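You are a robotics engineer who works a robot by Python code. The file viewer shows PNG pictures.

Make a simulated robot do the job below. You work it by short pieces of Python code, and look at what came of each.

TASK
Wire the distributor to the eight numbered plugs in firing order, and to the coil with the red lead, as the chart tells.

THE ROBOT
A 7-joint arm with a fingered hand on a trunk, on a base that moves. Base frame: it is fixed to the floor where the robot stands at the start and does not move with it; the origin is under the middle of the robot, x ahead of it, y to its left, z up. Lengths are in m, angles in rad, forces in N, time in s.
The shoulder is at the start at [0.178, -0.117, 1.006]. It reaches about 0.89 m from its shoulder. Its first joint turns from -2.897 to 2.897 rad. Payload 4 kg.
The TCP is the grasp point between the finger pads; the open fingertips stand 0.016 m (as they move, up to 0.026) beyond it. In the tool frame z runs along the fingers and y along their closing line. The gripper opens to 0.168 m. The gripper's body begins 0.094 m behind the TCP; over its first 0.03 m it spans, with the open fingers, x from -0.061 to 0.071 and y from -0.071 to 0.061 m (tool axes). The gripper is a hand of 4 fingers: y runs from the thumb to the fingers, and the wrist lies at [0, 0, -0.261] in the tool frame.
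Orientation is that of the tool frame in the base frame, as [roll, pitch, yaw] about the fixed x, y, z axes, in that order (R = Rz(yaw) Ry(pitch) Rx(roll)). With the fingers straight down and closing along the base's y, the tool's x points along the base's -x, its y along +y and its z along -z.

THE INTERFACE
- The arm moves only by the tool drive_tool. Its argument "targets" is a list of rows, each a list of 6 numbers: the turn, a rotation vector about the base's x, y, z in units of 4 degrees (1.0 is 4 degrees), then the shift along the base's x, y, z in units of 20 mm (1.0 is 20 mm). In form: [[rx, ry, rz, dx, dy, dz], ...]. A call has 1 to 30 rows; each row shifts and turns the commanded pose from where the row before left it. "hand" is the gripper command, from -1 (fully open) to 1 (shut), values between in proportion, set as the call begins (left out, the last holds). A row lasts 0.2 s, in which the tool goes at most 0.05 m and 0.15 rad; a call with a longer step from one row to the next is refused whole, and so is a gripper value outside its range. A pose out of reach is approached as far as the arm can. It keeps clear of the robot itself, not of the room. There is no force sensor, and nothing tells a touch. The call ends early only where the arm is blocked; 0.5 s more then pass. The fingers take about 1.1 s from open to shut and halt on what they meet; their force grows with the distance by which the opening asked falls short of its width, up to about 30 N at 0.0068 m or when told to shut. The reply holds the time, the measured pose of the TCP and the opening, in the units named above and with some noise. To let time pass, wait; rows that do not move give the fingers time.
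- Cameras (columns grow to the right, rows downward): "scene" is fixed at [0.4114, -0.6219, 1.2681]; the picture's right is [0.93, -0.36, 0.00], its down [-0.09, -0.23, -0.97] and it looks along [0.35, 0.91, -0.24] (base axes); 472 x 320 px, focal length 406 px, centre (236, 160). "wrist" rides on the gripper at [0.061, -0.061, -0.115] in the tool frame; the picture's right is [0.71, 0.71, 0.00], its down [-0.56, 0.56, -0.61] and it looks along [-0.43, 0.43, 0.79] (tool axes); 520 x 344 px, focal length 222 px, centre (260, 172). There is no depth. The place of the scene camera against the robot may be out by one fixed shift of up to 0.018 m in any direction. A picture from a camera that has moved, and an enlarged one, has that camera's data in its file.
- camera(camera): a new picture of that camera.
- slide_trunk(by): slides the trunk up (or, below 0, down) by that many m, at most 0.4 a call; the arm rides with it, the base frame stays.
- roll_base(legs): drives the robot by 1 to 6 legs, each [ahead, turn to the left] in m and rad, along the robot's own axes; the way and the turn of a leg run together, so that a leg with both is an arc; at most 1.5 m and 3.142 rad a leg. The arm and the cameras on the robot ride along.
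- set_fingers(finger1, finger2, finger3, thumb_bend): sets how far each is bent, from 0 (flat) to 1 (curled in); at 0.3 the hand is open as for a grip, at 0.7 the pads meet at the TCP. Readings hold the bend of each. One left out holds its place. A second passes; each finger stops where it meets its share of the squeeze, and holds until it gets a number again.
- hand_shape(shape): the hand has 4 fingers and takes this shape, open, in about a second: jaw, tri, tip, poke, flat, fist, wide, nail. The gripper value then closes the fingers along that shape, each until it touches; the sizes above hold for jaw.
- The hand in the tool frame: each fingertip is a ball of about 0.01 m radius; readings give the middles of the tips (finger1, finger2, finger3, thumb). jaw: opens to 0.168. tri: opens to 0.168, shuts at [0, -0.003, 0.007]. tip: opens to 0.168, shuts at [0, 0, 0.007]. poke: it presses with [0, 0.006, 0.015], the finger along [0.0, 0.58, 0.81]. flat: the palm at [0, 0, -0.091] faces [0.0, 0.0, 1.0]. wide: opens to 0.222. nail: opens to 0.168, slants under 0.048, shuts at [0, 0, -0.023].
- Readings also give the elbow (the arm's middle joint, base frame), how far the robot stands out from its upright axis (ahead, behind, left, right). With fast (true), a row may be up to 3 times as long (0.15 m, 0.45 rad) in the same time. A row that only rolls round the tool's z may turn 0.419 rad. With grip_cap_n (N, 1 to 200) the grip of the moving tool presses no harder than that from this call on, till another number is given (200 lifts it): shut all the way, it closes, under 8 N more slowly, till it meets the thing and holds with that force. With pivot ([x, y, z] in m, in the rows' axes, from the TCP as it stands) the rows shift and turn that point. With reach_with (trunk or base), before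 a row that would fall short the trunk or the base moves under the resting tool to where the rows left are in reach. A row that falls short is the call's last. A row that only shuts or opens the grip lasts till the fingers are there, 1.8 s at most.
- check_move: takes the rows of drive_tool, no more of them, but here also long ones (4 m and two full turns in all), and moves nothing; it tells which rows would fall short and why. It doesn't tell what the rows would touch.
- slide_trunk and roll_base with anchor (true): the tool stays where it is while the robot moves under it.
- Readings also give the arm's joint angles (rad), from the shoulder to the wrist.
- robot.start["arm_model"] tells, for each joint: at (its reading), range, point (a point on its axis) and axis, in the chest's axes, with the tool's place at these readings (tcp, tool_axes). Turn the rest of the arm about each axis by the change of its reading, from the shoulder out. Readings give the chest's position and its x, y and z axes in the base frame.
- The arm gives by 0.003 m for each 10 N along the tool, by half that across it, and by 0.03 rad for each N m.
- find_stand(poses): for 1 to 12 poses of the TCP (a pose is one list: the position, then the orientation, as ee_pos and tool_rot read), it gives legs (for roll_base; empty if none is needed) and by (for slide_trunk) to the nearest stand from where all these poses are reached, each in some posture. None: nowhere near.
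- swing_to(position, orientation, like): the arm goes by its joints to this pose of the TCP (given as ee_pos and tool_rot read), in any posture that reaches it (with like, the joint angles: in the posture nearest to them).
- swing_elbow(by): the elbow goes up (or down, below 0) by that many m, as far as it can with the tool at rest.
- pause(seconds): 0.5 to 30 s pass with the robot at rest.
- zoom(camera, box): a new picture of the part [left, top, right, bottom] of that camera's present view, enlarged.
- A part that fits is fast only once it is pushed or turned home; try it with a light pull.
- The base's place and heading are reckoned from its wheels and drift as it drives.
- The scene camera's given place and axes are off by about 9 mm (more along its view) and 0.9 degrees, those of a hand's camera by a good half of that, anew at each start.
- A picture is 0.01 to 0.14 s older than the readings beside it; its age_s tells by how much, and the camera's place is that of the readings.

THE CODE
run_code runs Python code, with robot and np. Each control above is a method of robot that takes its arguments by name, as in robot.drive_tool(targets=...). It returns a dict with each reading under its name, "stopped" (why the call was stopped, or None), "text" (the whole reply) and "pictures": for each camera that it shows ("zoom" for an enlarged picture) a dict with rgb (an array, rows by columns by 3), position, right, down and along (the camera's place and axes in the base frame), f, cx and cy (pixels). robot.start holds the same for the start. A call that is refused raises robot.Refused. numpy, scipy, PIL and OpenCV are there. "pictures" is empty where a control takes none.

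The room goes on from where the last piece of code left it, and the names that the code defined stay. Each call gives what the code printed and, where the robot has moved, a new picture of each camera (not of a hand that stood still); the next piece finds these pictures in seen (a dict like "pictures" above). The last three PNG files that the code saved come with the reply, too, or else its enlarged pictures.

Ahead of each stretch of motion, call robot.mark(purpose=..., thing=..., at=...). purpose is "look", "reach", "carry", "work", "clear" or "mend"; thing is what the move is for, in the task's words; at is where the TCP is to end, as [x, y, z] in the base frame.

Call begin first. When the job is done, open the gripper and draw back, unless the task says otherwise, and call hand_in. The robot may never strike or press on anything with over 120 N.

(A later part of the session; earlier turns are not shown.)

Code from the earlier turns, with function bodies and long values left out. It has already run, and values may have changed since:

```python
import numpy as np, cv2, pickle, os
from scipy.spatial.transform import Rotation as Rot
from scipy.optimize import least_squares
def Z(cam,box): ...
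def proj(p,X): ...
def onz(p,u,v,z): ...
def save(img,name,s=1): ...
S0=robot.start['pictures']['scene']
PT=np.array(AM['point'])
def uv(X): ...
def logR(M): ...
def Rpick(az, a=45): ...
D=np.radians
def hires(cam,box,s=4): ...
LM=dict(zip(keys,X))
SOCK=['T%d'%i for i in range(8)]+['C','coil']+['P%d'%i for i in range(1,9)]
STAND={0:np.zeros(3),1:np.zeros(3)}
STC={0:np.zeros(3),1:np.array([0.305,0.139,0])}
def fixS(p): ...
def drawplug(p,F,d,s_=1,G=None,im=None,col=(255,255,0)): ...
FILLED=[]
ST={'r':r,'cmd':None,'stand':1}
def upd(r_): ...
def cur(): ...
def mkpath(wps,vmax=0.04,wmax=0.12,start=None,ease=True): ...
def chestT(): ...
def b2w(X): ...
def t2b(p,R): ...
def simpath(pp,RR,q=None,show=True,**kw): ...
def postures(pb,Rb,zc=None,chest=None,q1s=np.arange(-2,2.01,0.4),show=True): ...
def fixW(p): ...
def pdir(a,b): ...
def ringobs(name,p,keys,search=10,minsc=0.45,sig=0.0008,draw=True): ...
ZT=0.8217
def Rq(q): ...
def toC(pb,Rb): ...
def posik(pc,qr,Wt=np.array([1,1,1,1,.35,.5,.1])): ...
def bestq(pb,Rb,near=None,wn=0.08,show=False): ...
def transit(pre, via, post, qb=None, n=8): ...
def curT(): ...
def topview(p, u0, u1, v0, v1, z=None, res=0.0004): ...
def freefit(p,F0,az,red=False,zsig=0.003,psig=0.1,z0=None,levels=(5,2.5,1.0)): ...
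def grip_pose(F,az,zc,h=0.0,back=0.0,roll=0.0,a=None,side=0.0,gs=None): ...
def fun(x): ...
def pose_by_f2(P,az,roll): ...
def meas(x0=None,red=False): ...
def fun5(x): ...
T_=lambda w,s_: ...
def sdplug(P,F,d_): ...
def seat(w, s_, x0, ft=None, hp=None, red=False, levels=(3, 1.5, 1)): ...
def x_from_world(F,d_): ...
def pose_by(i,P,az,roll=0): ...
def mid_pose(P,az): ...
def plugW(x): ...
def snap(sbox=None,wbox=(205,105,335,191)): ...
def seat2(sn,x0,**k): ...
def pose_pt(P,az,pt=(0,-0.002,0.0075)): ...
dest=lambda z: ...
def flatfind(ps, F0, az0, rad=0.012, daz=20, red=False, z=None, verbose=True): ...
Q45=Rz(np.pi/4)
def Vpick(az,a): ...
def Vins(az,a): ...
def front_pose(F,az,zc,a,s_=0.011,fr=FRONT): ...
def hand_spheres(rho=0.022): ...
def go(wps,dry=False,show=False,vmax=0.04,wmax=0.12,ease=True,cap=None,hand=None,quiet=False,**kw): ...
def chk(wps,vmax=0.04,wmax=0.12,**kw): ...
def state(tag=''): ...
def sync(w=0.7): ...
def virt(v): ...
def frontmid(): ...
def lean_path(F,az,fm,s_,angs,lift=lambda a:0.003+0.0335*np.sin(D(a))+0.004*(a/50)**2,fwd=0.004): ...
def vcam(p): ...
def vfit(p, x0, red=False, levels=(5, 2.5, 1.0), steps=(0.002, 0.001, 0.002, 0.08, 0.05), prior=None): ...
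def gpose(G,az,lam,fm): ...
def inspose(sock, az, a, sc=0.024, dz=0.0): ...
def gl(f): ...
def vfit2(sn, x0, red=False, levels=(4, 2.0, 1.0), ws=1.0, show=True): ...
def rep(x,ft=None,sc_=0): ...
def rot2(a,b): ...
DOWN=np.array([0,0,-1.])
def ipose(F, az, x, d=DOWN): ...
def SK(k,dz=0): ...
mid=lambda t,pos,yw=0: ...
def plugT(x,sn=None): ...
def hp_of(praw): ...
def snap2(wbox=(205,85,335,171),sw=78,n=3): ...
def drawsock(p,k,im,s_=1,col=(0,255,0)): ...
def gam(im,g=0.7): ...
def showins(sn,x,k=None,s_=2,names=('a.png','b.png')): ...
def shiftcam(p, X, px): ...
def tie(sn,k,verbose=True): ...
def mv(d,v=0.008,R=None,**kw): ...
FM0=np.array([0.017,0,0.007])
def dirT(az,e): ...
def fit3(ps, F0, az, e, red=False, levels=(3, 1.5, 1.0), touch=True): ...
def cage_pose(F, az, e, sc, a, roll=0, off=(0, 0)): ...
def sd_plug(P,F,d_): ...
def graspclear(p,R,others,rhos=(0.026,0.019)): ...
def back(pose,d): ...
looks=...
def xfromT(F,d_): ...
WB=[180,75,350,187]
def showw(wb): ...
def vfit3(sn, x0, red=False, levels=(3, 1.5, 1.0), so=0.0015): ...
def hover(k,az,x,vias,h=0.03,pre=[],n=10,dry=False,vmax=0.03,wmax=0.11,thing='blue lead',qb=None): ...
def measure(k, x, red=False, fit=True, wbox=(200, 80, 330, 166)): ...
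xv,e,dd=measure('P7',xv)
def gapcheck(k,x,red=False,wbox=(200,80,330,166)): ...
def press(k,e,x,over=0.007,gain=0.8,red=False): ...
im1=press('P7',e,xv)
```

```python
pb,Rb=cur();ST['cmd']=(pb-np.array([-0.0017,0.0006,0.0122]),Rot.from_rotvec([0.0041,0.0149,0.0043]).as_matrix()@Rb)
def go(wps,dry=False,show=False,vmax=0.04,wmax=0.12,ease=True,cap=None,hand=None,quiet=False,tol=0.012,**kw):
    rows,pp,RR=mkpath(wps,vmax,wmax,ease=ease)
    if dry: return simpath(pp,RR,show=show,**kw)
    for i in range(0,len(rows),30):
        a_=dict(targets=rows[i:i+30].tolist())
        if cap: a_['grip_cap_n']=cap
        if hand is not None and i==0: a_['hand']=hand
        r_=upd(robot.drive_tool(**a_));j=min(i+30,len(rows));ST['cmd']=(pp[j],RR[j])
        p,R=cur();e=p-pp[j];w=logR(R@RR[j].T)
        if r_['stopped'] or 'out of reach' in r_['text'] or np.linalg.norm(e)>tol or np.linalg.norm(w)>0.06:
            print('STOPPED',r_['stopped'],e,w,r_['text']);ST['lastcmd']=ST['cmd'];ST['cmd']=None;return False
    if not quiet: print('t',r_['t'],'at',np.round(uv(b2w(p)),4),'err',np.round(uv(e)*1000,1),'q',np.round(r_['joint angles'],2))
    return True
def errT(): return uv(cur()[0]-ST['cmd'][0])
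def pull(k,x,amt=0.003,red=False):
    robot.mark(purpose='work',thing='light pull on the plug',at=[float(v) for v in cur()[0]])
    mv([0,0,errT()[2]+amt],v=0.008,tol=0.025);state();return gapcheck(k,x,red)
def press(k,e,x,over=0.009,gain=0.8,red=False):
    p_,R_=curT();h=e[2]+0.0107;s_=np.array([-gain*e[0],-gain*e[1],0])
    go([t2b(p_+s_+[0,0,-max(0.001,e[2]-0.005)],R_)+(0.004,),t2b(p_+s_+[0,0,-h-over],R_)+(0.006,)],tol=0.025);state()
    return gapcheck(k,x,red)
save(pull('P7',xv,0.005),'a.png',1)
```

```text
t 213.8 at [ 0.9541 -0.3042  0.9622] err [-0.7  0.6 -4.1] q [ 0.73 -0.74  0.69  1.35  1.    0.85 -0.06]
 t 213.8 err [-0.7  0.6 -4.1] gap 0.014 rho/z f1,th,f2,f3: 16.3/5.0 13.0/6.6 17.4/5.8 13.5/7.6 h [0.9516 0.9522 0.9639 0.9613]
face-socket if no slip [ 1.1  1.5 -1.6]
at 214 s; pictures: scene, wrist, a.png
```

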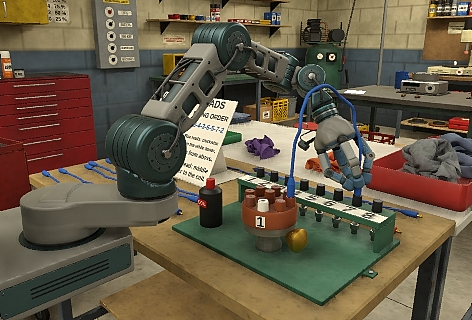

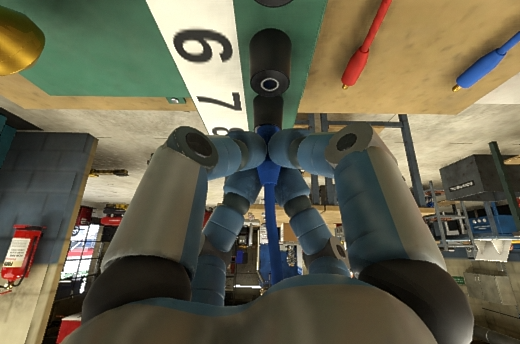

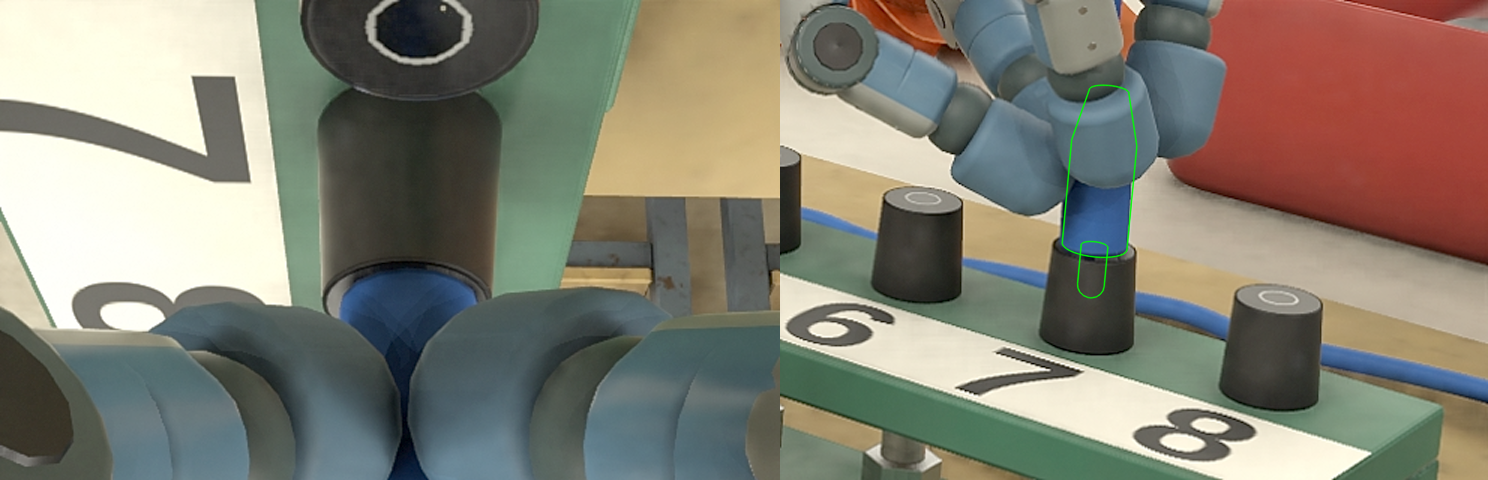

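```python
def letgo(k,out,hand=0.52):
    p_,R_=curT();z_=R_[:,2]
    wb=[t2b(p_-0.03*z_+[0,0,0.004],R_)+(0.02,)]+out
    robot.mark(purpose='clear',thing='plug in its socket',at=[float(v) for v in wb[-1][0]])
    upd(robot.drive_tool(targets=[[0,0,0,0,0,0]],hand=hand));FILLED.append(k);return wb
p_,R_=curT()
# on to a pose from which the hand camera sees the leads behind the rail
look=gpose([1.02,-0.06,1.02],D(-90),0,FM0);look=(look[0],Rot.from_rotvec([0,-D(20),0]).as_matrix()@look[1]);print(look[1][:,2])
print(bestq(*t2b(*look)))
look2=(np.array([0.99,-0.08,1.03]),Rot.from_rotvec([0,-D(22),0]).as_matrix()@Vins(-90,88));print(look2[1][:,2],bestq(*t2b(*look2)))
wb=transit([(p_-0.03*R_[:,2]+[0,0,0.004],R_,0.02),(p_-0.07*R_[:,2]+[0,0.02,0.0],R_,0.03)],[],[look2],n=4)
go(wb,dry=True,show=True);chk(wb);showw(wb)
```

```text
[ 0.342   0.     -0.9397]
[ 0.8    -0.9866  0.4129  1.414   0.1184  0.9678 -2.2708]
[ 0.3744 -0.0349 -0.9266] [ 0.8    -0.9377  0.2495  1.6477  0.1384  0.8633  0.8153]
0 [ 0.73 -0.74  0.69  1.35  1.01  0.85 -0.06] 0.0 (0.0133, 'P7', 'f1')
4 [ 0.55 -0.66  0.61  1.28  1.25  0.95 -0.26] 0.0001 (0.0692, 'P6', 'f1')
8 [ 0.9  -1.14  0.41  1.44  0.63  0.99  0.4 ] 0.0 (0.0724, 'P3', 'th')
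11 [ 1.04 -1.23  0.39  1.46  0.18  0.92  0.83] 0.0 (0.0772, 'P2', 'th')
n 11 ikerr 0.0002 worst (0.0133, 'P7', 'f1', 0) q [ 1.04 -1.23  0.39  1.46  0.18  0.92  0.83]
n 11 ikerr 0.0002 worst (0.0133, 'P7', 'f1', 0) q [ 1.04 -1.23  0.39  1.46  0.18  0.92  0.83]
every row is in reach
[ 0.955 -0.288  0.995] z [-0.01 -0.56 -0.83] Xaz 91
[ 0.956 -0.246  1.024] z [-0.01 -0.56 -0.83] Xaz 91
[ 0.964 -0.204  1.026] z [ 0.11 -0.47 -0.88] Xaz 91
[ 0.973 -0.163  1.027] z [ 0.22 -0.34 -0.91] Xaz 91
[ 0.981 -0.121  1.029] z [ 0.31 -0.2  -0.93] Xaz 91
[ 0.99 -0.08  1.03] z [ 0.37 -0.03 -0.93] Xaz 89
at 214 s; pictures: scene, wrist
```

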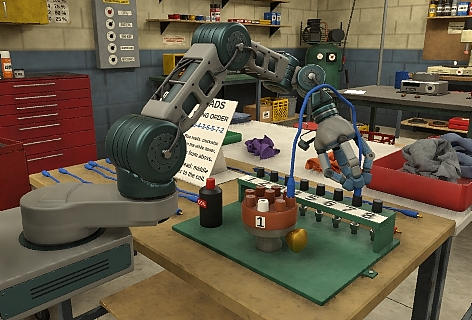

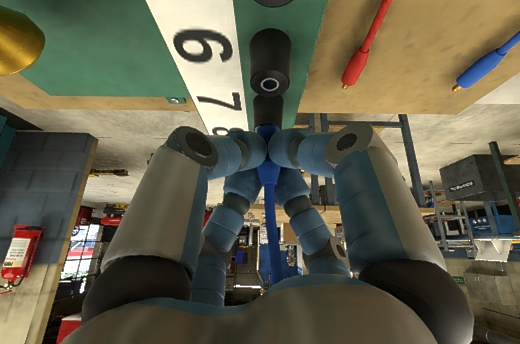

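```python
look=gpose([1.03,-0.03,1.0],D(-90),5,FM0);look=(look[0],Rot.from_rotvec([0,-D(15),0]).as_matrix()@look[1])
wb=transit([(p_-0.03*R_[:,2]+[0,0,0.004],R_,0.02),(p_-0.07*R_[:,2]+[0,0.02,0.0],R_,0.03)],[[0.98,-0.13,1.035]],[look],n=6)
go(wb,dry=True,show=True,wmax=0.14)
if chk(wb,wmax=0.14):
    robot.mark(purpose='clear',thing='blue lead on plug 7',at=[float(v) for v in wb[1][0]])
    upd(robot.drive_tool(targets=[[0,0,0,0,0,0]],hand=0.52));FILLED.append('P7')
    go(wb,wmax=0.14);state()
    pw=fixW(hires('wrist',[0,0,520,344],3))
    im,tp=topview(pw,0.92,1.26,-0.25,0.35,res=0.0005);save(im,'b.png',1)
    save(hires('scene',[0,40,472,320],3)['rgb'],'a.png',1)
```

```text
0 [ 0.73 -0.74  0.69  1.35  1.01  0.85 -0.06] 0.0 (0.0133, 'P7', 'f1')
4 [ 0.54 -0.66  0.61  1.28  1.26  0.95 -0.26] 0.0 (0.0708, 'P5', 'f1')
8 [ 0.55 -0.72  0.49  1.38  1.11  1.   -0.63] 0.0 (0.0761, 'P4', 'f1')
12 [ 0.56 -0.77  0.41  1.45  0.94  1.03 -0.99] 0.0 (0.0785, 'P4', 'f1')
16 [ 0.56 -0.8   0.38  1.46  0.76  1.05 -1.36] 0.0 (0.0795, 'P3', 'f1')
20 [ 0.56 -0.81  0.39  1.45  0.59  1.05 -1.74] 0.0 (0.078, 'P2', 'f1')
24 [ 0.55 -0.81  0.43  1.42  0.41  1.04 -2.11] 0.0 (0.0741, 'P2', 'f1')
27 [ 0.55 -0.81  0.47  1.38  0.31  1.04 -2.36] 0.0001 (0.0731, 'P1', 'f2')
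n 27 ikerr 0.0002 worst (0.0133, 'P7', 'f1', 0) q [ 0.55 -0.81  0.47  1.38  0.31  1.04 -2.36]
n 27 ikerr 0.0002 worst (0.0133, 'P7', 'f1', 0) q [ 0.55 -0.81  0.47  1.38  0.31  1.04 -2.36]
every row is in reach
t 220.9 at [ 1.0295 -0.0115  1.0074] err [-0.5  1.   1.9] q [ 0.51 -0.76  0.46  1.4   0.3   1.04 -2.36]
 t 220.9 err [-0.5  1.   1.9] gap 0.0413 rho/z f1,th,f2,f3: 28.8/5.7 29.5/5.9 29.0/5.6 28.8/7.8 h [0.9984 1.0089 0.995  1.0036]
at 221 s; pictures: scene, wrist, b.png, a.png
```

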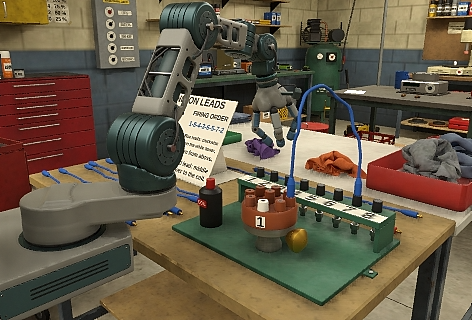

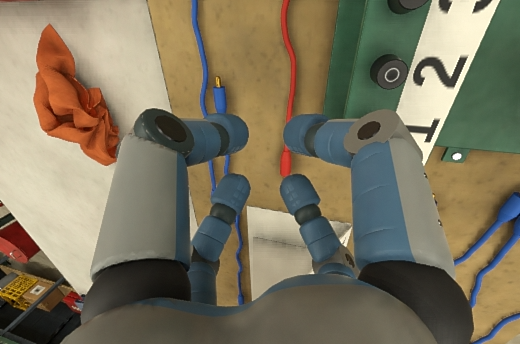

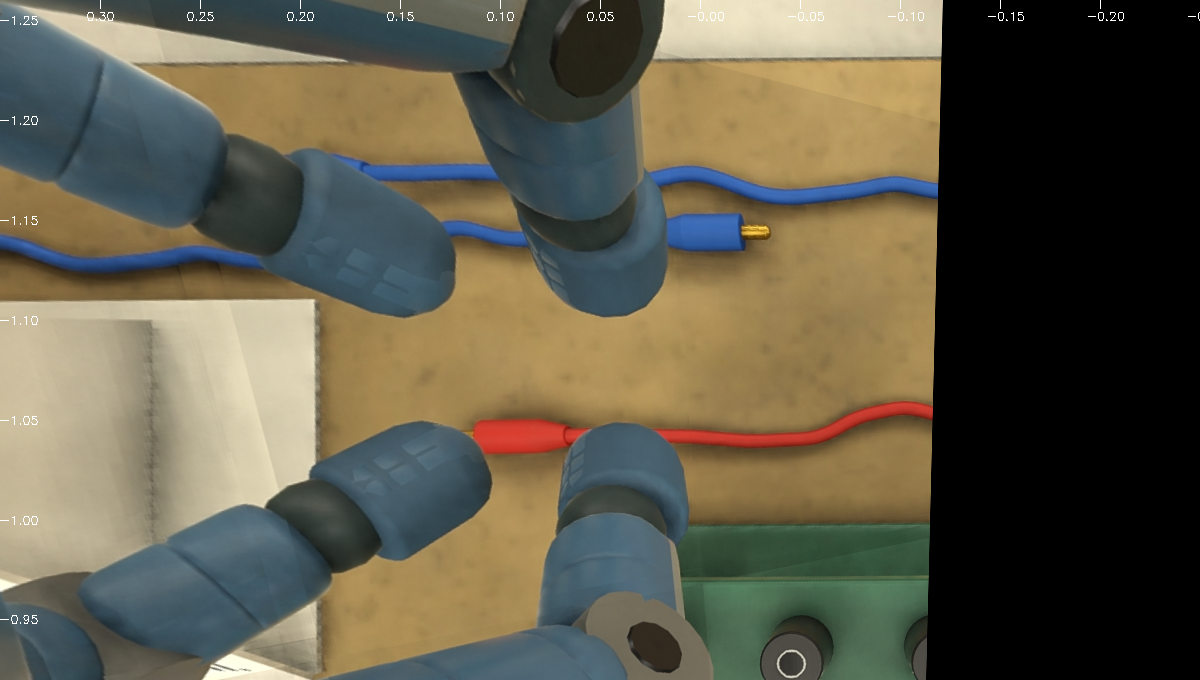

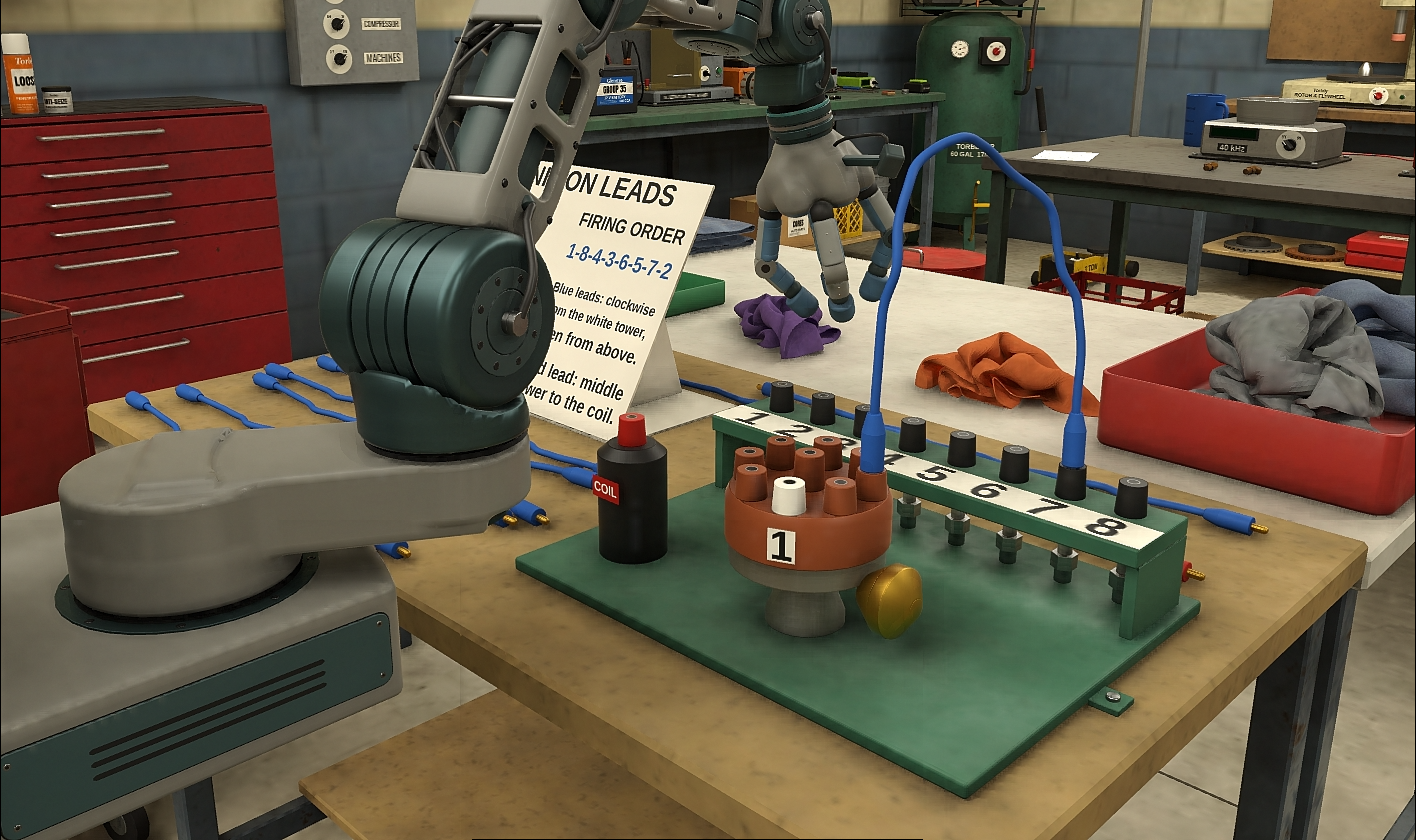

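```python
pS=fixS(S0);c_,Rc=chestT();q1ax=b2w(c_+Rc@PT[0]);print('q1 axis',uv(q1ax))
for z in (0.88,0.9,0.92,0.94): print(z,proj(pS,[q1ax[0],q1ax[1],z])*3-[0,120])
zc=fixS(hires('scene',[0,170,150,300],6));save(zc['rgb'],'a.png',1)
for z in (0.90,0.91,0.92):
    print(z,[np.round(uv(onz(pS,px/3,py/3+40,z)),3) for px,py in ((392,585),(378,545),(5,720))])
print(STAND,STC,ST['stand'])
```

```text
q1 axis [0.3951 0.0036 0.9227]
0.88 [195.2644 629.9952]
0.9 [191.8076 602.2459]
0.92 [188.3019 574.1035]
0.94 [184.7461 545.5596]
0.9 [array([ 0.5  , -0.065,  0.9  ]), array([ 0.527, -0.003,  0.9  ]), array([ 0.267, -0.061,  0.9  ])]
0.91 [array([ 0.49 , -0.083,  0.91 ]), array([ 0.516, -0.023,  0.91 ]), array([ 0.263, -0.079,  0.91 ])]
0.92 [array([ 0.48 , -0.102,  0.92 ]), array([ 0.505, -0.042,  0.92 ]), array([ 0.259, -0.097,  0.92 ])]
{0: array([0.0019, 0.0037, 0.0056]), 1: array([0., 0., 0.])} {0: array([0., 0., 0.]), 1: array([0.305, 0.139, 0.   ])} 1
at 221 s; pictures: a.png
```

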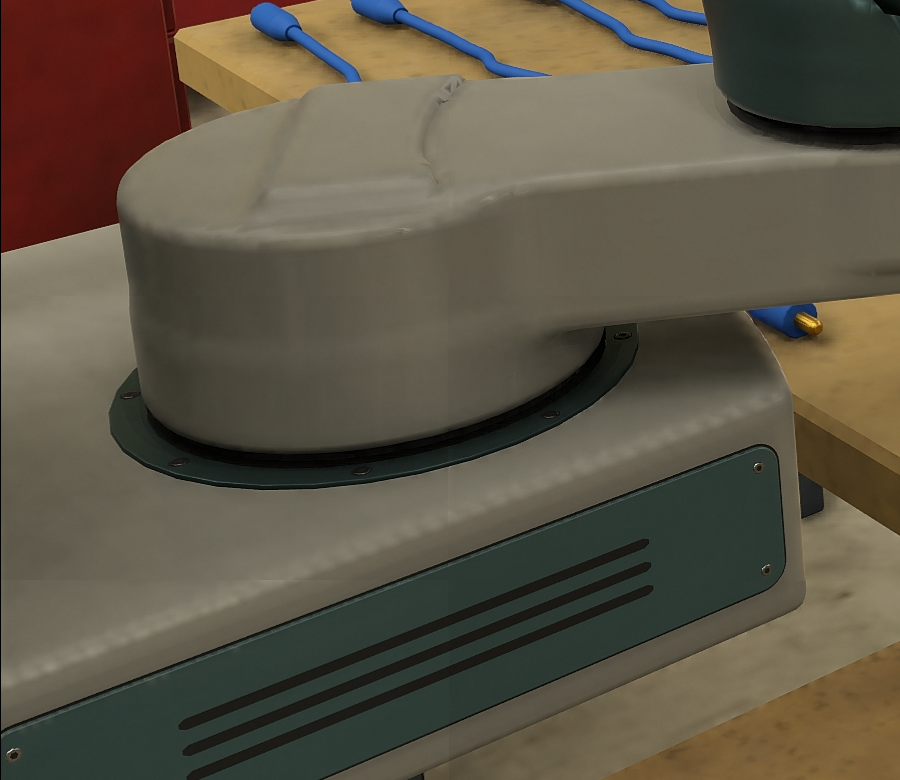

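```python
robot.mark(purpose='reach',thing='blue lead behind the rail',at=[float(v) for v in t2b(np.array([1.144,-0.01,0.84]),np.eye(3))[0]])
r_=upd(robot.roll_base(legs=[[0.06,0.0]]));ST['cmd']=None
print(r_['stopped'],r_['t'],r_['robot x, y, heading'],r_['chest position'],r_['joint angles'],uv(b2w(cur()[0])))
def register(keys=SOCK,box=(0,0,520,344),s=3,apply=True,head=True):
    p=hires('wrist',box,s);got,im=ringobs(None,p,keys,search=6)
    k=ST['stand'];o0=STAND[k].copy()
    def f(o):
        STAND[k]=o;pf=fixW(p);r=[(proj(pf,LM[j])-got[j][0])/pf['f']*((LM[j]-pf['position'])@pf['along'])/0.0007 for j in got];return np.r_[np.ravel(r),(o-o0)/[0.01,0.01,0.004 if head else 1e-5]]
    o=least_squares(f,o0,x_scale=0.001);STAND[k]=o.x if apply else o0;print(list(got),'stand',np.round(o.x,4),'res',np.round(o.fun,1));return im
bx=r_['robot x, y, heading'];STAND[2]=np.zeros(3);STC[2]=np.array([bx[0],bx[1],0]);ST['stand']=2
save(register(),'a.png',0.7)
```

```text
None 221.9 [0.3637, 0.1669, 0.422] [0.3603, 0.1628, 1.0829] [0.511, -0.761, 0.454, 1.398, 0.295, 1.037, -2.358] [ 1.0897 -0.0099  1.0083]
['P1', 'P2'] stand [-0.0016 -0.0014 -0.0003] res [-0.2  0.4  0.2 -0.3 -0.2 -0.1 -0.1]
at 222 s; pictures: scene, wrist, a.png
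```

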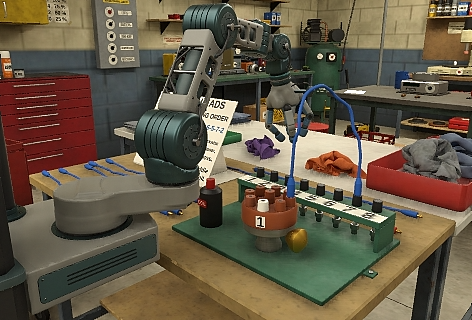

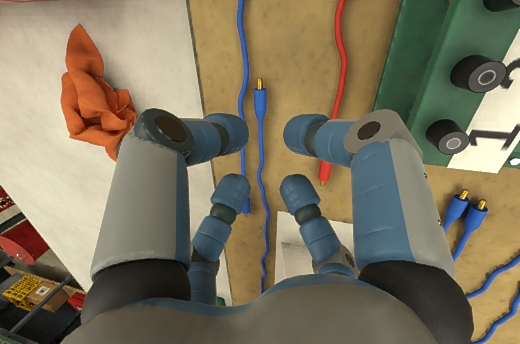

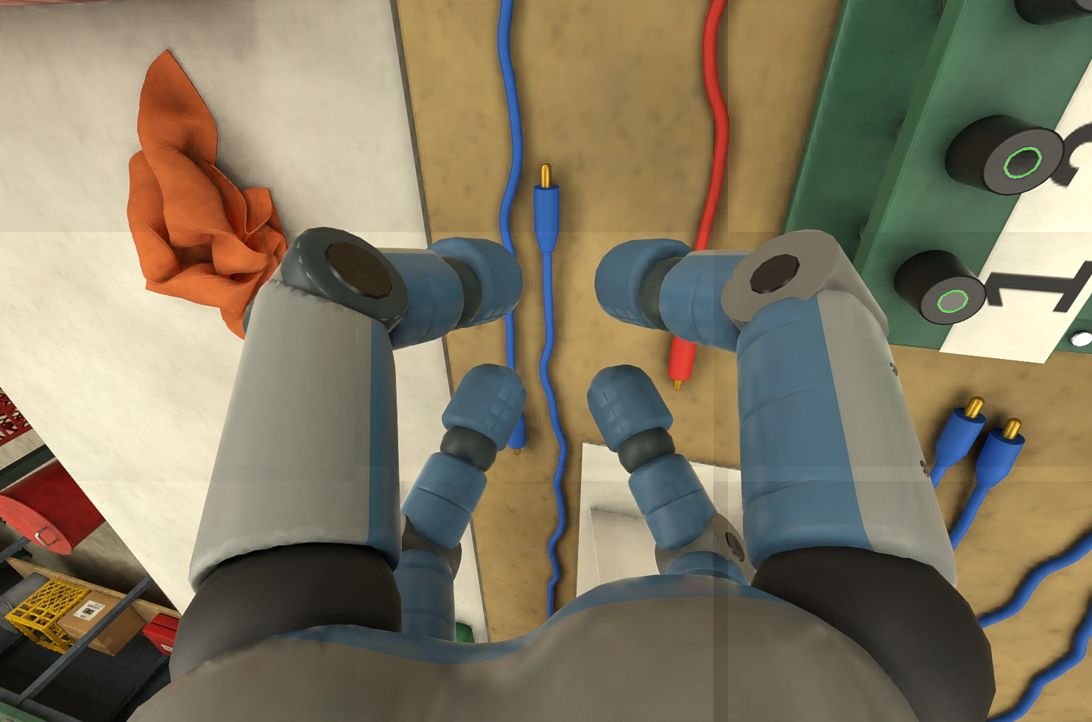

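```python
pw,ps=looks(np.array([1.144,-0.005,0.83]))
Fb,azb,im,_=flatfind([pw],[1.144,-0.022],D(-90),rad=0.008);save(im,'a.png',2)
pw=fixW(hires('wrist',[150,0,400,240],4));im,tp=topview(pw,1.0,1.25,-0.12,0.26,res=0.0003);save(im,'b.png',1)
def clip_pose(F,az,zc,s_,lam=0,fm=FM0):
    G=np.array([F[0],F[1],zc])-s_*np.array([np.cos(az),np.sin(az),0]);return gpose(G,az,lam,fm)
hv=clip_pose(Fb,azb,0.862,0.017,-5);dn=clip_pose(Fb,azb,0.83,0.017,-5)
wb=transit([],[],[hv],n=3)+[t2b(*dn)]
G_=dn[0]+dn[1]@Q45.T@FM0;dh=dirT(azb,0)
wl=[t2b(*gpose(G_+dh*f_+[du,0,z_],azb+D(yw),lam,FM0)) for lam,f_,du,z_,yw in ((8,0.005,0,0.012,0),(22,0.025,-0.002,0.026,0),(38,0.06,-0.005,0.037,0),(52,0.095,-0.009,0.045,0),(66,0.12,-0.012,0.053,0))]
go(wb+wl,dry=True,show=True);chk(wb+wl)
```

```text
plug at 1.1398 -0.0224 az -89.4 score 0.56
0 [ 0.51 -0.76  0.46  1.4   0.29  1.04 -2.36] 0.0 (0.117, 'P1', 'f2')
4 [ 0.32 -0.35  1.03  0.84 -0.24  1.25 -2.09] 0.0 (0.0403, 'table', 'f1')
8 [-0.04 -0.16  1.19  0.68  0.82  1.22 -2.93] 0.0003 (0.0093, 'table', 'f2')
9 [-0.   -0.27  1.17  0.75  0.96  1.12 -2.99] 0.0103 (0.0122, 'table', 'f2')
10 [-0.03 -0.27  1.14  0.87  1.03  1.01 -2.99] 0.0211 (0.0138, 'table', 'f2')
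11 [-0.05 -0.27  1.14  0.94  1.1   0.91 -2.99] 0.029 (0.015, 'table', 'f2')
12 [-0.07 -0.27  1.15  1.    1.17  0.81 -2.99] 0.0356 (0.0161, 'table', 'f2')
13 [-0.08 -0.27  1.19  1.02  1.25  0.72 -2.99] 0.041 (0.0163, 'table', 'f2')
14 [-0.09 -0.27  1.24  1.03  1.32  0.63 -2.99] 0.0463 (0.0168, 'table', 'f2')
15 [-0.09 -0.27  1.31  1.02  1.4   0.55 -2.99] 0.0518 (0.0177, 'table', 'f2')
16 [-0.1  -0.27  1.34  1.01  1.44  0.51 -2.99] 0.0547 (0.0169, 'table', 'f2')
n 16 ikerr 0.0547 worst (-0.0009, 'table', 'f1', 5) q [-0.1  -0.27  1.34  1.01  1.44  0.51 -2.99]
n 16 ikerr 0.0547 worst (-0.0009, 'table', 'f1', 5) q [-0.1  -0.27  1.34  1.01  1.44  0.51 -2.99]
would fall short: row 9, 10, 11, 12, 13, 14, 15, 16 (row 9: joint 7 at its end (1 is at the shoulder); short by 0.011 m and 0.105 rad; no clear posture reaches the last pose from here; it does with the base 0.1 m ahead and 0.0 to the left; it does with the tool turned by [0.192, 0.0, 0.175] rad about the base axes; with reach_with the robot looks for a place from which the rows are in reach)
at 222 s; pictures: scene, wrist, a.png, b.png
```

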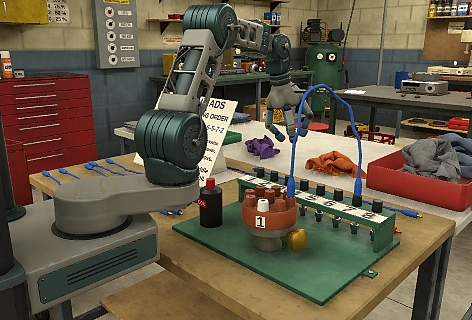

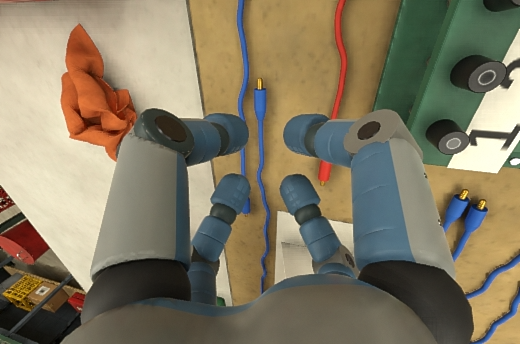

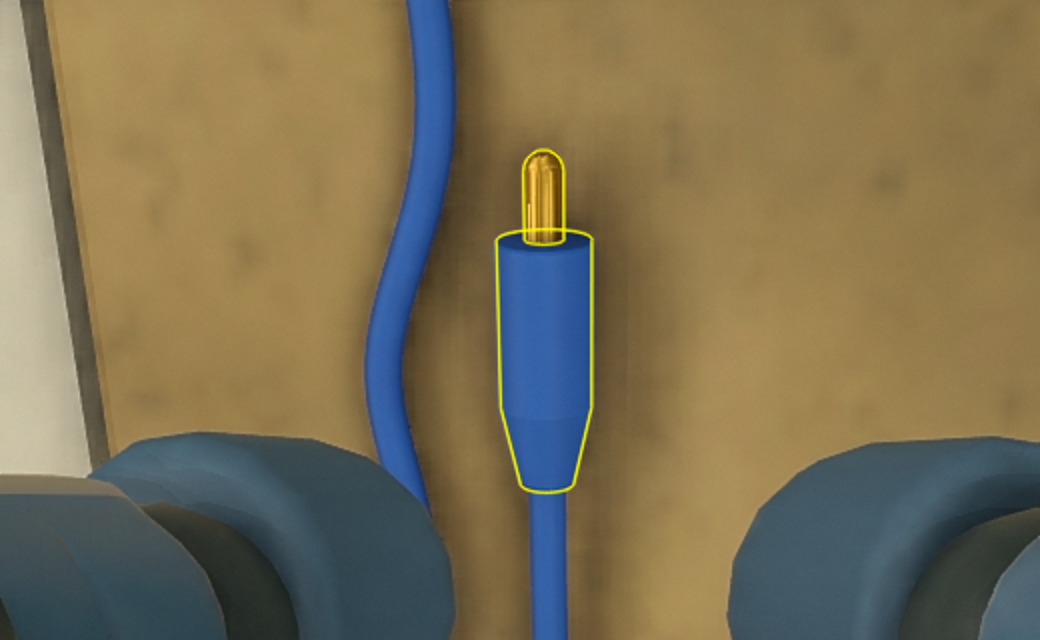

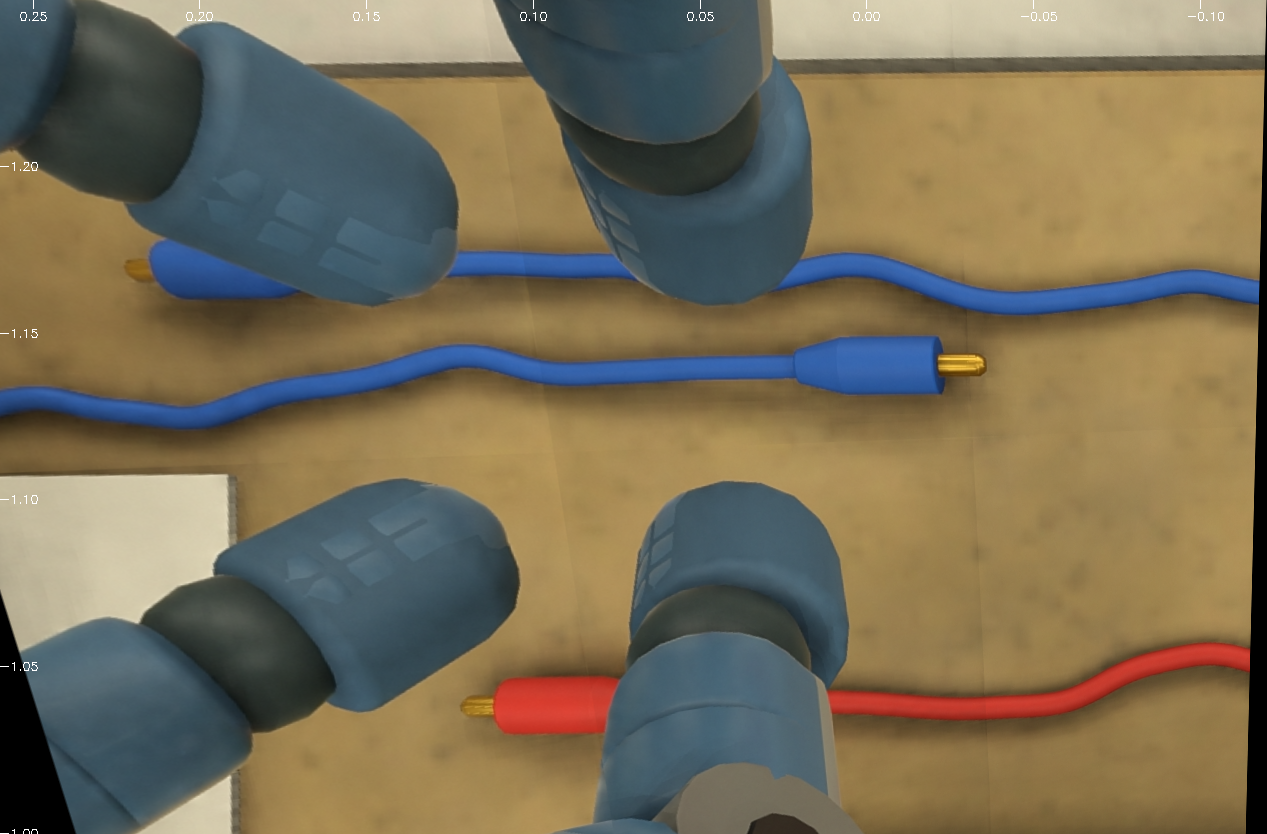

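```python
def margin(pose,q7=True):
    ps=postures(*t2b(*pose),q1s=np.arange(-1.6,1.61,0.4),show=False)
    return max(ps,key=lambda t:t[0]) if ps else None
for u_,v_ in ((1.12,-0.13),(1.07,-0.13),(1.07,-0.22),(1.04,-0.1)):
    for az in (-70,-90,-105):
        out=[]
        for lam in (45,62):
            m=margin(gpose([u_,v_,0.885],D(az),lam,FM0));out.append(None if m is None else (round(float(m[0]),2),np.round(m[1],1).tolist()))
        print(u_,v_,az,out)
```

```text
1.12 -0.13 -70 [(0.02, [-0.8, 0.8, 1.1, 1.1, 0.8, 0.5, 3.0]), (0.08, [-0.0, -0.4, 1.1, 1.4, 1.2, 0.3, -2.9])]
1.12 -0.13 -90 [None, None]
1.12 -0.13 -105 [None, None]
1.07 -0.13 -70 [(0.16, [0.4, -0.8, 0.8, 1.6, 1.0, 0.5, -2.8]), (0.29, [-0.0, -0.4, 1.0, 1.7, 1.2, 0.3, -2.7])]
1.07 -0.13 -90 [(0.06, [-0.0, -0.3, 1.0, 1.2, 1.2, 0.7, -2.9]), None]
1.07 -0.13 -105 [None, None]
1.07 -0.22 -70 [(0.28, [-1.2, 1.5, 1.3, 0.7, 0.7, 0.5, 2.7]), (0.23, [0.4, -0.8, 1.0, 1.7, 1.1, 0.2, -2.8])]
1.07 -0.22 -90 [(0.02, [-0.0, -0.1, 1.0, 1.3, 1.0, 0.6, -3.0]), None]
1.07 -0.22 -105 [None, None]
1.04 -0.1 -70 [(0.27, [0.4, -0.9, 0.8, 1.7, 1.0, 0.6, -2.7]), (0.34, [-0.4, 0.0, 0.9, 1.9, 1.1, 0.2, -2.7])]
1.04 -0.1 -90 [(0.22, [-0.0, -0.4, 0.9, 1.5, 1.1, 0.8, -2.8]), (0.06, [-0.4, 0.1, 1.2, 1.2, 1.4, 0.6, -2.9])]
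1.04 -0.1 -105 [None, None]
at 222 s; pictures: none, as the robot has not moved
```

```python
def gpose(G,az,lam,fm,roll=0):
    Rv=Rot.from_rotvec(dirT(az,D(15))*D(roll)).as_matrix()@Rpick(az,lam);return np.array(G)-Rv@fm,Rv@Q45
for u_,v_ in ((1.12,-0.13),(1.08,-0.13)):
    for az in (-80,-90):
      for roll in (15,30):
        out=[]
        for lam in (45,62):
            m=margin(gpose([u_,v_,0.885],D(az),lam,FM0,roll));out.append(None if m is None else (round(float(m[0]),2),np.round(m[1],1).tolist()))
        print(u_,v_,az,roll,out)
```

```text
1.12 -0.13 -80 15 [(0.34, [-0.0, -0.3, 0.8, 1.6, 0.9, 0.3, -2.7]), (0.3, [-0.4, 0.2, 1.1, 1.4, 1.1, 0.2, -2.7])]
1.12 -0.13 -80 30 [(0.63, [-0.0, -0.2, 0.7, 1.9, 0.8, -0.1, -2.4]), (0.46, [-0.8, 0.7, 1.1, 1.4, 1.0, -0.1, -2.5])]
1.12 -0.13 -90 15 [(0.33, [-0.0, -0.3, 1.0, 1.4, 1.0, 0.5, -2.7]), (0.1, [-0.4, 0.2, 1.3, 0.9, 1.3, 0.4, -2.9])]
1.12 -0.13 -90 30 [(0.57, [-0.0, -0.3, 0.8, 1.7, 0.9, 0.1, -2.3]), (0.35, [-0.8, 0.7, 1.3, 1.0, 1.1, 0.1, -2.6])]
1.08 -0.13 -80 15 [(0.48, [0.4, -0.8, 0.8, 1.7, 0.9, 0.4, -2.5]), (0.36, [-0.4, 0.1, 1.0, 1.7, 1.1, 0.1, -2.5])]
1.08 -0.13 -80 30 [(0.57, [0.4, -0.9, 0.7, 2.0, 0.9, 0.0, -2.2]), (0.46, [-0.8, 0.7, 1.0, 1.7, 1.0, -0.2, -2.4])]
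1.08 -0.13 -90 15 [(0.47, [-0.0, -0.3, 0.8, 1.6, 0.9, 0.4, -2.5]), (0.24, [-0.4, 0.1, 1.2, 1.3, 1.2, 0.3, -2.7])]
1.08 -0.13 -90 30 [(0.65, [-0.4, 0.3, 0.8, 1.9, 0.8, -0.0, -2.3]), (0.36, [-0.8, 0.7, 1.2, 1.4, 1.1, 0.0, -2.4])]
at 222 s; pictures: none, as the robot has not moved
```

```python
HS24=hand_spheres(0.0245)
def lean_wps(G,az,steps,fm=FM0,marg=0.008):
    # steps: (lam, roll, along, du, dyaw); the height follows from the hand's lowest point
    out=[]
    for i,(lam,roll,f_,du,yw) in enumerate(steps):
        g_=np.array(G)+dirT(az,0)*f_+[du,0,0];p,R=gpose(g_,az+D(yw),lam,fm,roll);low=((HS24[0]@R.T+p)[:,2]-HS24[1]).min()
        out.append(t2b(p+[0,0,ZT+marg*min(1,0.5+0.25*i)-low],R)+(0.015,))
    return out
hv=clip_pose(Fb,azb,0.858,0.017,-3);dn=clip_pose(Fb,azb,0.8295,0.017,-3)
wb=transit([],[],[hv],n=3)
G_=dn[0]+dn[1]@Q45.T@FM0
STEPS=((5,5,0.003,0,0),(16,14,0.02,-0.002,0),(32,22,0.055,-0.006,1),(47,24,0.09,-0.011,2),(63,24,0.115,-0.016,3))
wl=lean_wps(G_,azb,STEPS,marg=0.011)
go(wb+[t2b(*dn)]+wl,dry=True,show=True,wmax=0.1)
if chk(wb+[t2b(*dn)]+wl,wmax=0.1):
    robot.mark(purpose='reach',thing='blue lead behind the rail',at=[float(v) for v in t2b(*dn)[0]])
    go(wb,hand=0.66,cap=8);state()
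    pw,ps=looks(Fb+[0,0.012,0]);Fb2,azb2,im,_=flatfind([pw],Fb,azb,rad=0.004,daz=6);save(im,'a.png',2);print(frontmid())
```

```text
0 [ 0.51 -0.76  0.46  1.4   0.29  1.04 -2.36] 0.0 (0.117, 'P1', 'f2')
4 [ 0.34 -0.42  0.98  0.9  -0.1   1.23 -2.18] 0.0002 (0.0456, 'table', 'f1')
8 [ 0.4  -0.65  0.96  1.09  0.33  0.96 -2.42] 0.0 (0.0074, 'table', 'f2')
12 [ 0.42 -0.84  0.91  1.33  0.72  0.61 -2.46] 0.0 (0.0121, 'table', 'f2')
16 [ 0.31 -0.8   1.08  1.31  1.1   0.43 -2.5 ] 0.0 (0.0133, 'table', 'f2')
19 [ 0.17 -0.65  1.27  1.14  1.33  0.36 -2.58] 0.0 (0.0124, 'table', 'f2')
n 19 ikerr 0.0002 worst (0.0011, 'table', 'f2', 6) q [ 0.17 -0.65  1.27  1.14  1.33  0.36 -2.58]
n 19 ikerr 0.0002 worst (0.0011, 'table', 'f2', 6) q [ 0.17 -0.65  1.27  1.14  1.33  0.36 -2.58]
every row is in reach
t 223.3 at [1.1416 0.011  0.8639] err [ 2.2 -0.3 -2. ] q [ 0.29 -0.33  1.06  0.83 -0.16  1.25 -2.15]
 t 223.3 err [ 2.2 -0.3 -2. ] gap 0.028 rho/z f1,th,f2,f3: 15.0/3.2 18.9/4.4 13.9/2.6 14.2/2.5 h [0.8602 0.8588 0.8619 0.8619]
plug at 1.1417 -0.0216 az -89.5 score 0.32
[ 0.0116 -0.0012  0.0038]
at 223 s; pictures: scene, wrist, a.png
```

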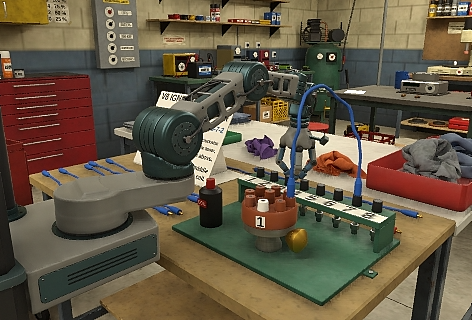

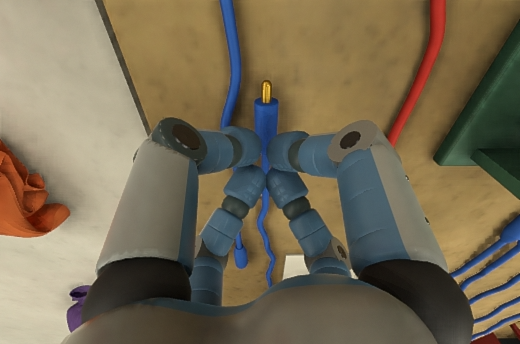

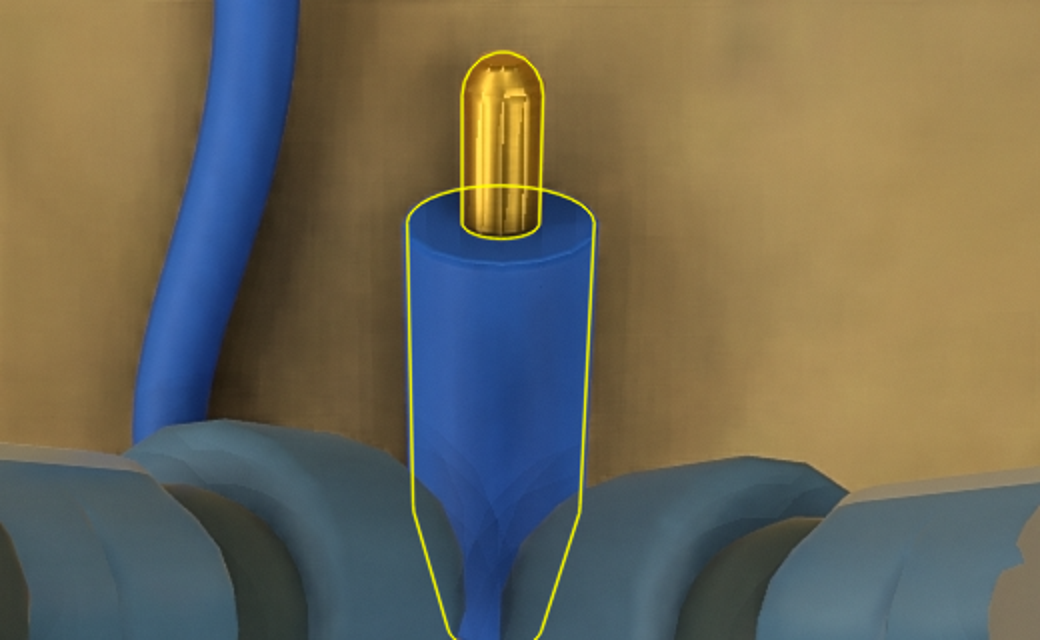

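```python
print(ST['r']['text'])
upd(robot.pause(seconds=0.5));state();print(ST['r']['bend'])
```

```text
t: 223.3
ee_pos: [1.0404, 0.475, 0.8639]
tool_rot: [3.104, 0.034, -1.934]
finger_gap: 0.028
shape: jaw
bend: [0.69, 0.69, 0.69, 0.64]
fingertips: [[0.015, 0.0007, 0.0032], [-0.001, 0.0139, 0.0026], [-0.0142, 0.0005, 0.0025], [-0.0003, -0.0189, 0.0044]]
joint angles: [0.288, -0.333, 1.059, 0.833, -0.164, 1.246, -2.152]
elbow: [0.799, 0.3202, 1.1823]
joints allow a turn about the tool's z of: [5.236, -1.571]
trunk travel left (down, up): [-0.567, 0.023]
robot x, y, heading: [0.3636, 0.1668, 0.422]
stands out: [0.806, 0.259, 0.267, 0.267]
chest position: [0.3615, 0.1644, 1.083]
chest axes: [[0.9105, 0.4136, 0.0], [-0.4136, 0.9105, 0.0], [0.0, 0.0, 1.0]]
 t 223.8 err [ 2.4 -0.1 -1.7] gap 0.029 rho/z f1,th,f2,f3: 23.3/5.5 23.6/5.9 23.1/5.8 24.1/6.6 h [0.8578 0.8574 0.8593 0.8585]
[0.63, 0.64, 0.63, 0.63]
at 224 s; pictures: scene, wrist
```

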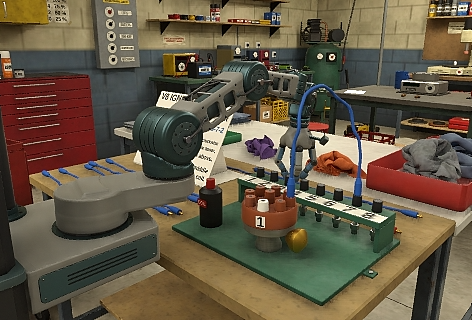

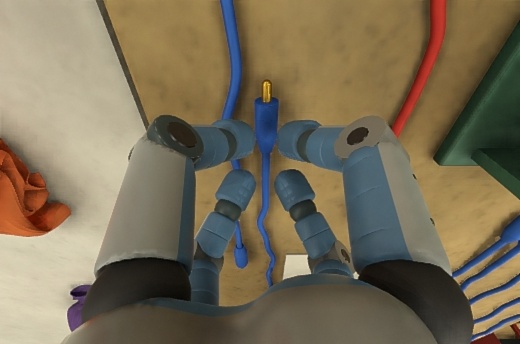

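```python
def rel(pose):
    # command that brings the hand, as read, to this table-frame pose
    pb,Rb=t2b(*pose);return pb-(cur()[0]-ST['cmd'][0]),Rb
def clipdown(F,az,s_=0.017,lam=-3,red=False):
    pw,ps=looks(F-0.012*dirT(az,0));F,az,im,sc_=flatfind([pw],F,az,rad=0.004,daz=6,red=red);fm=frontmid()
    off=cur()[0]-ST['cmd'][0];off[2]=np.clip(off[2],-0.001,0.001)
    ps_=[t2b(*clip_pose(F,az,z,s_,lam,fm)) for z in (0.841,0.8295)]
    go([(ps_[0][0]-off,ps_[0][1],0.012),(ps_[1][0]-off,ps_[1][1],0.005)]);state()
    w=fixW(Z('wrist',WB));x,im2=vfit(w,xfromT(F,dirT(az,0)),red=red,levels=(2.5,1.0));save(np.hstack([im,im2[:320]]),'a.png',1.5);return F,az,x,fm
Fb,azb,xv,fm=clipdown(Fb2,azb2)
```

```text
plug at 1.1418 -0.0218 az -89.4 score 0.48
t 225.0 at [1.1397 0.012  0.838 ] err [0.6 0.4 0.9] q [ 0.3  -0.35  1.09  0.86 -0.14  1.18 -2.17]
 t 225.0 err [0.6 0.4 0.9] gap 0.0295 rho/z f1,th,f2,f3: 24.2/6.8 23.6/5.9 23.1/5.8 24.1/6.6 h [0.8304 0.8312 0.8331 0.8322]
F [ 0.0366 -0.0006  0.0035] a -5.2 b -0.5 | s20 up-1.5 r17.5 | s20 up-0.6 r16.0 | s53 up2.6 r16.3 | s53 up1.7 r17.3 score 0.40
at 225 s; pictures: scene, wrist, a.png
```

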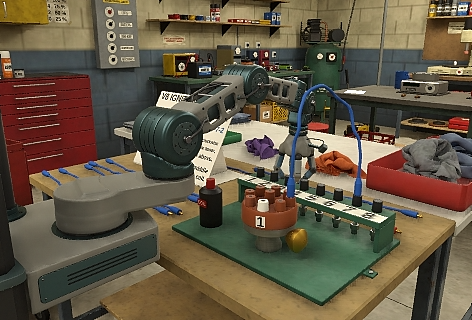

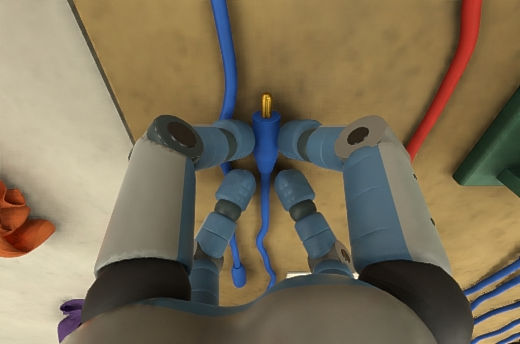

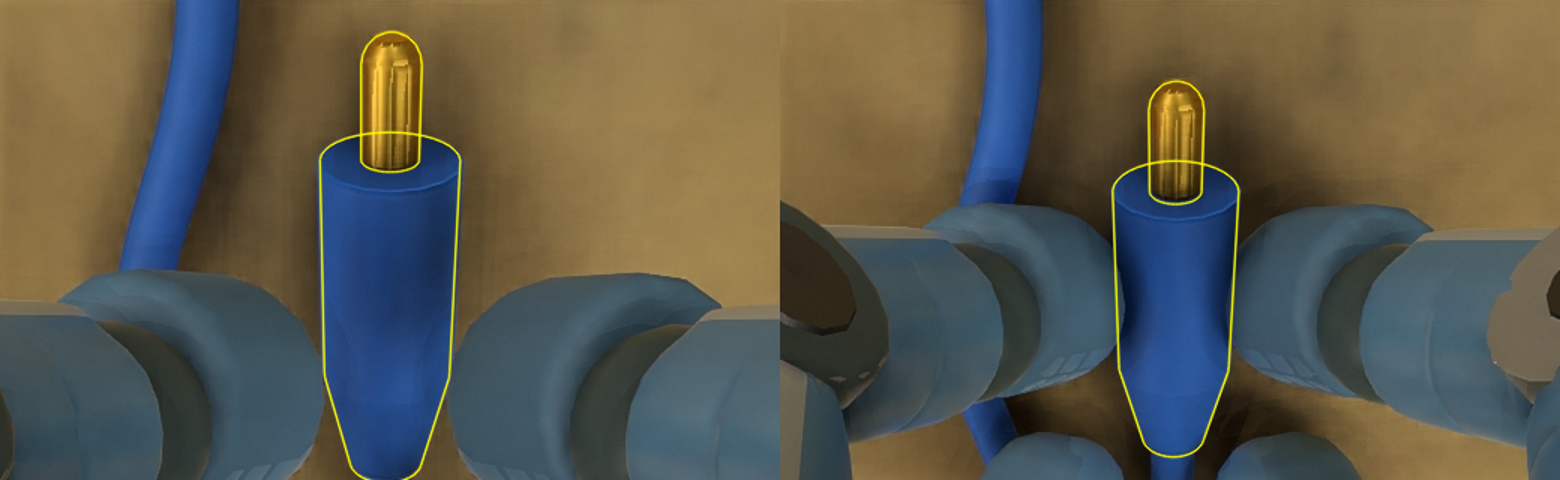

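```python
def dolean(az,steps,marg=0.010,red=False,s_=0.017,thing='blue lead'):
    fm=frontmid();p_,R_=curT();G=p_+R_@Q45.T@fm;wl=lean_wps(G,az,steps,fm,marg)
    go(wl,dry=True,wmax=0.1)
    if not chk(wl,wmax=0.1): return None
    robot.mark(purpose='carry',thing=thing,at=[float(v) for v in wl[-1][0]]);go(wl,wmax=0.1);state()
    a0=D(steps[-1][0]-16);w=fixW(Z('wrist',WB));x,im=vfit(w,np.r_[frontmid()+s_*pdir(a0,0),a0,0],red=red);save(im,'a.png',1.5);return x
xv=dolean(azb,STEPS)
```

```text
n 14 ikerr 0.0001 worst (-0.0022, 'table', 'f1', 0) q [ 0.16 -0.63  1.26  1.16  1.33  0.35 -2.57]
n 14 ikerr 0.0001 worst (-0.0022, 'table', 'f1', 0) q [ 0.16 -0.63  1.26  1.16  1.33  0.35 -2.57]
every row is in reach
t 228.2 at [ 1.127  -0.1085  0.8776] err [-0.  -2.2 -0.1] q [ 0.15 -0.62  1.26  1.16  1.32  0.35 -2.56]
 t 228.2 err [-0.  -2.2 -0.1] gap 0.0292 rho/z f1,th,f2,f3: 24.2/6.8 23.9/6.9 23.1/5.8 24.1/6.6 h [0.8824 0.8954 0.8551 0.8682]
F [-0.1664 -0.0129  0.4299] a 16.2 b 1.7 | s-59 up457.3 r458.3 | s-58 up457.0 r457.2 | s-27 up448.7 r449.8 | s-26 up448.0 r448.3 score 0.34
at 228 s; pictures: scene, wrist, a.png
```

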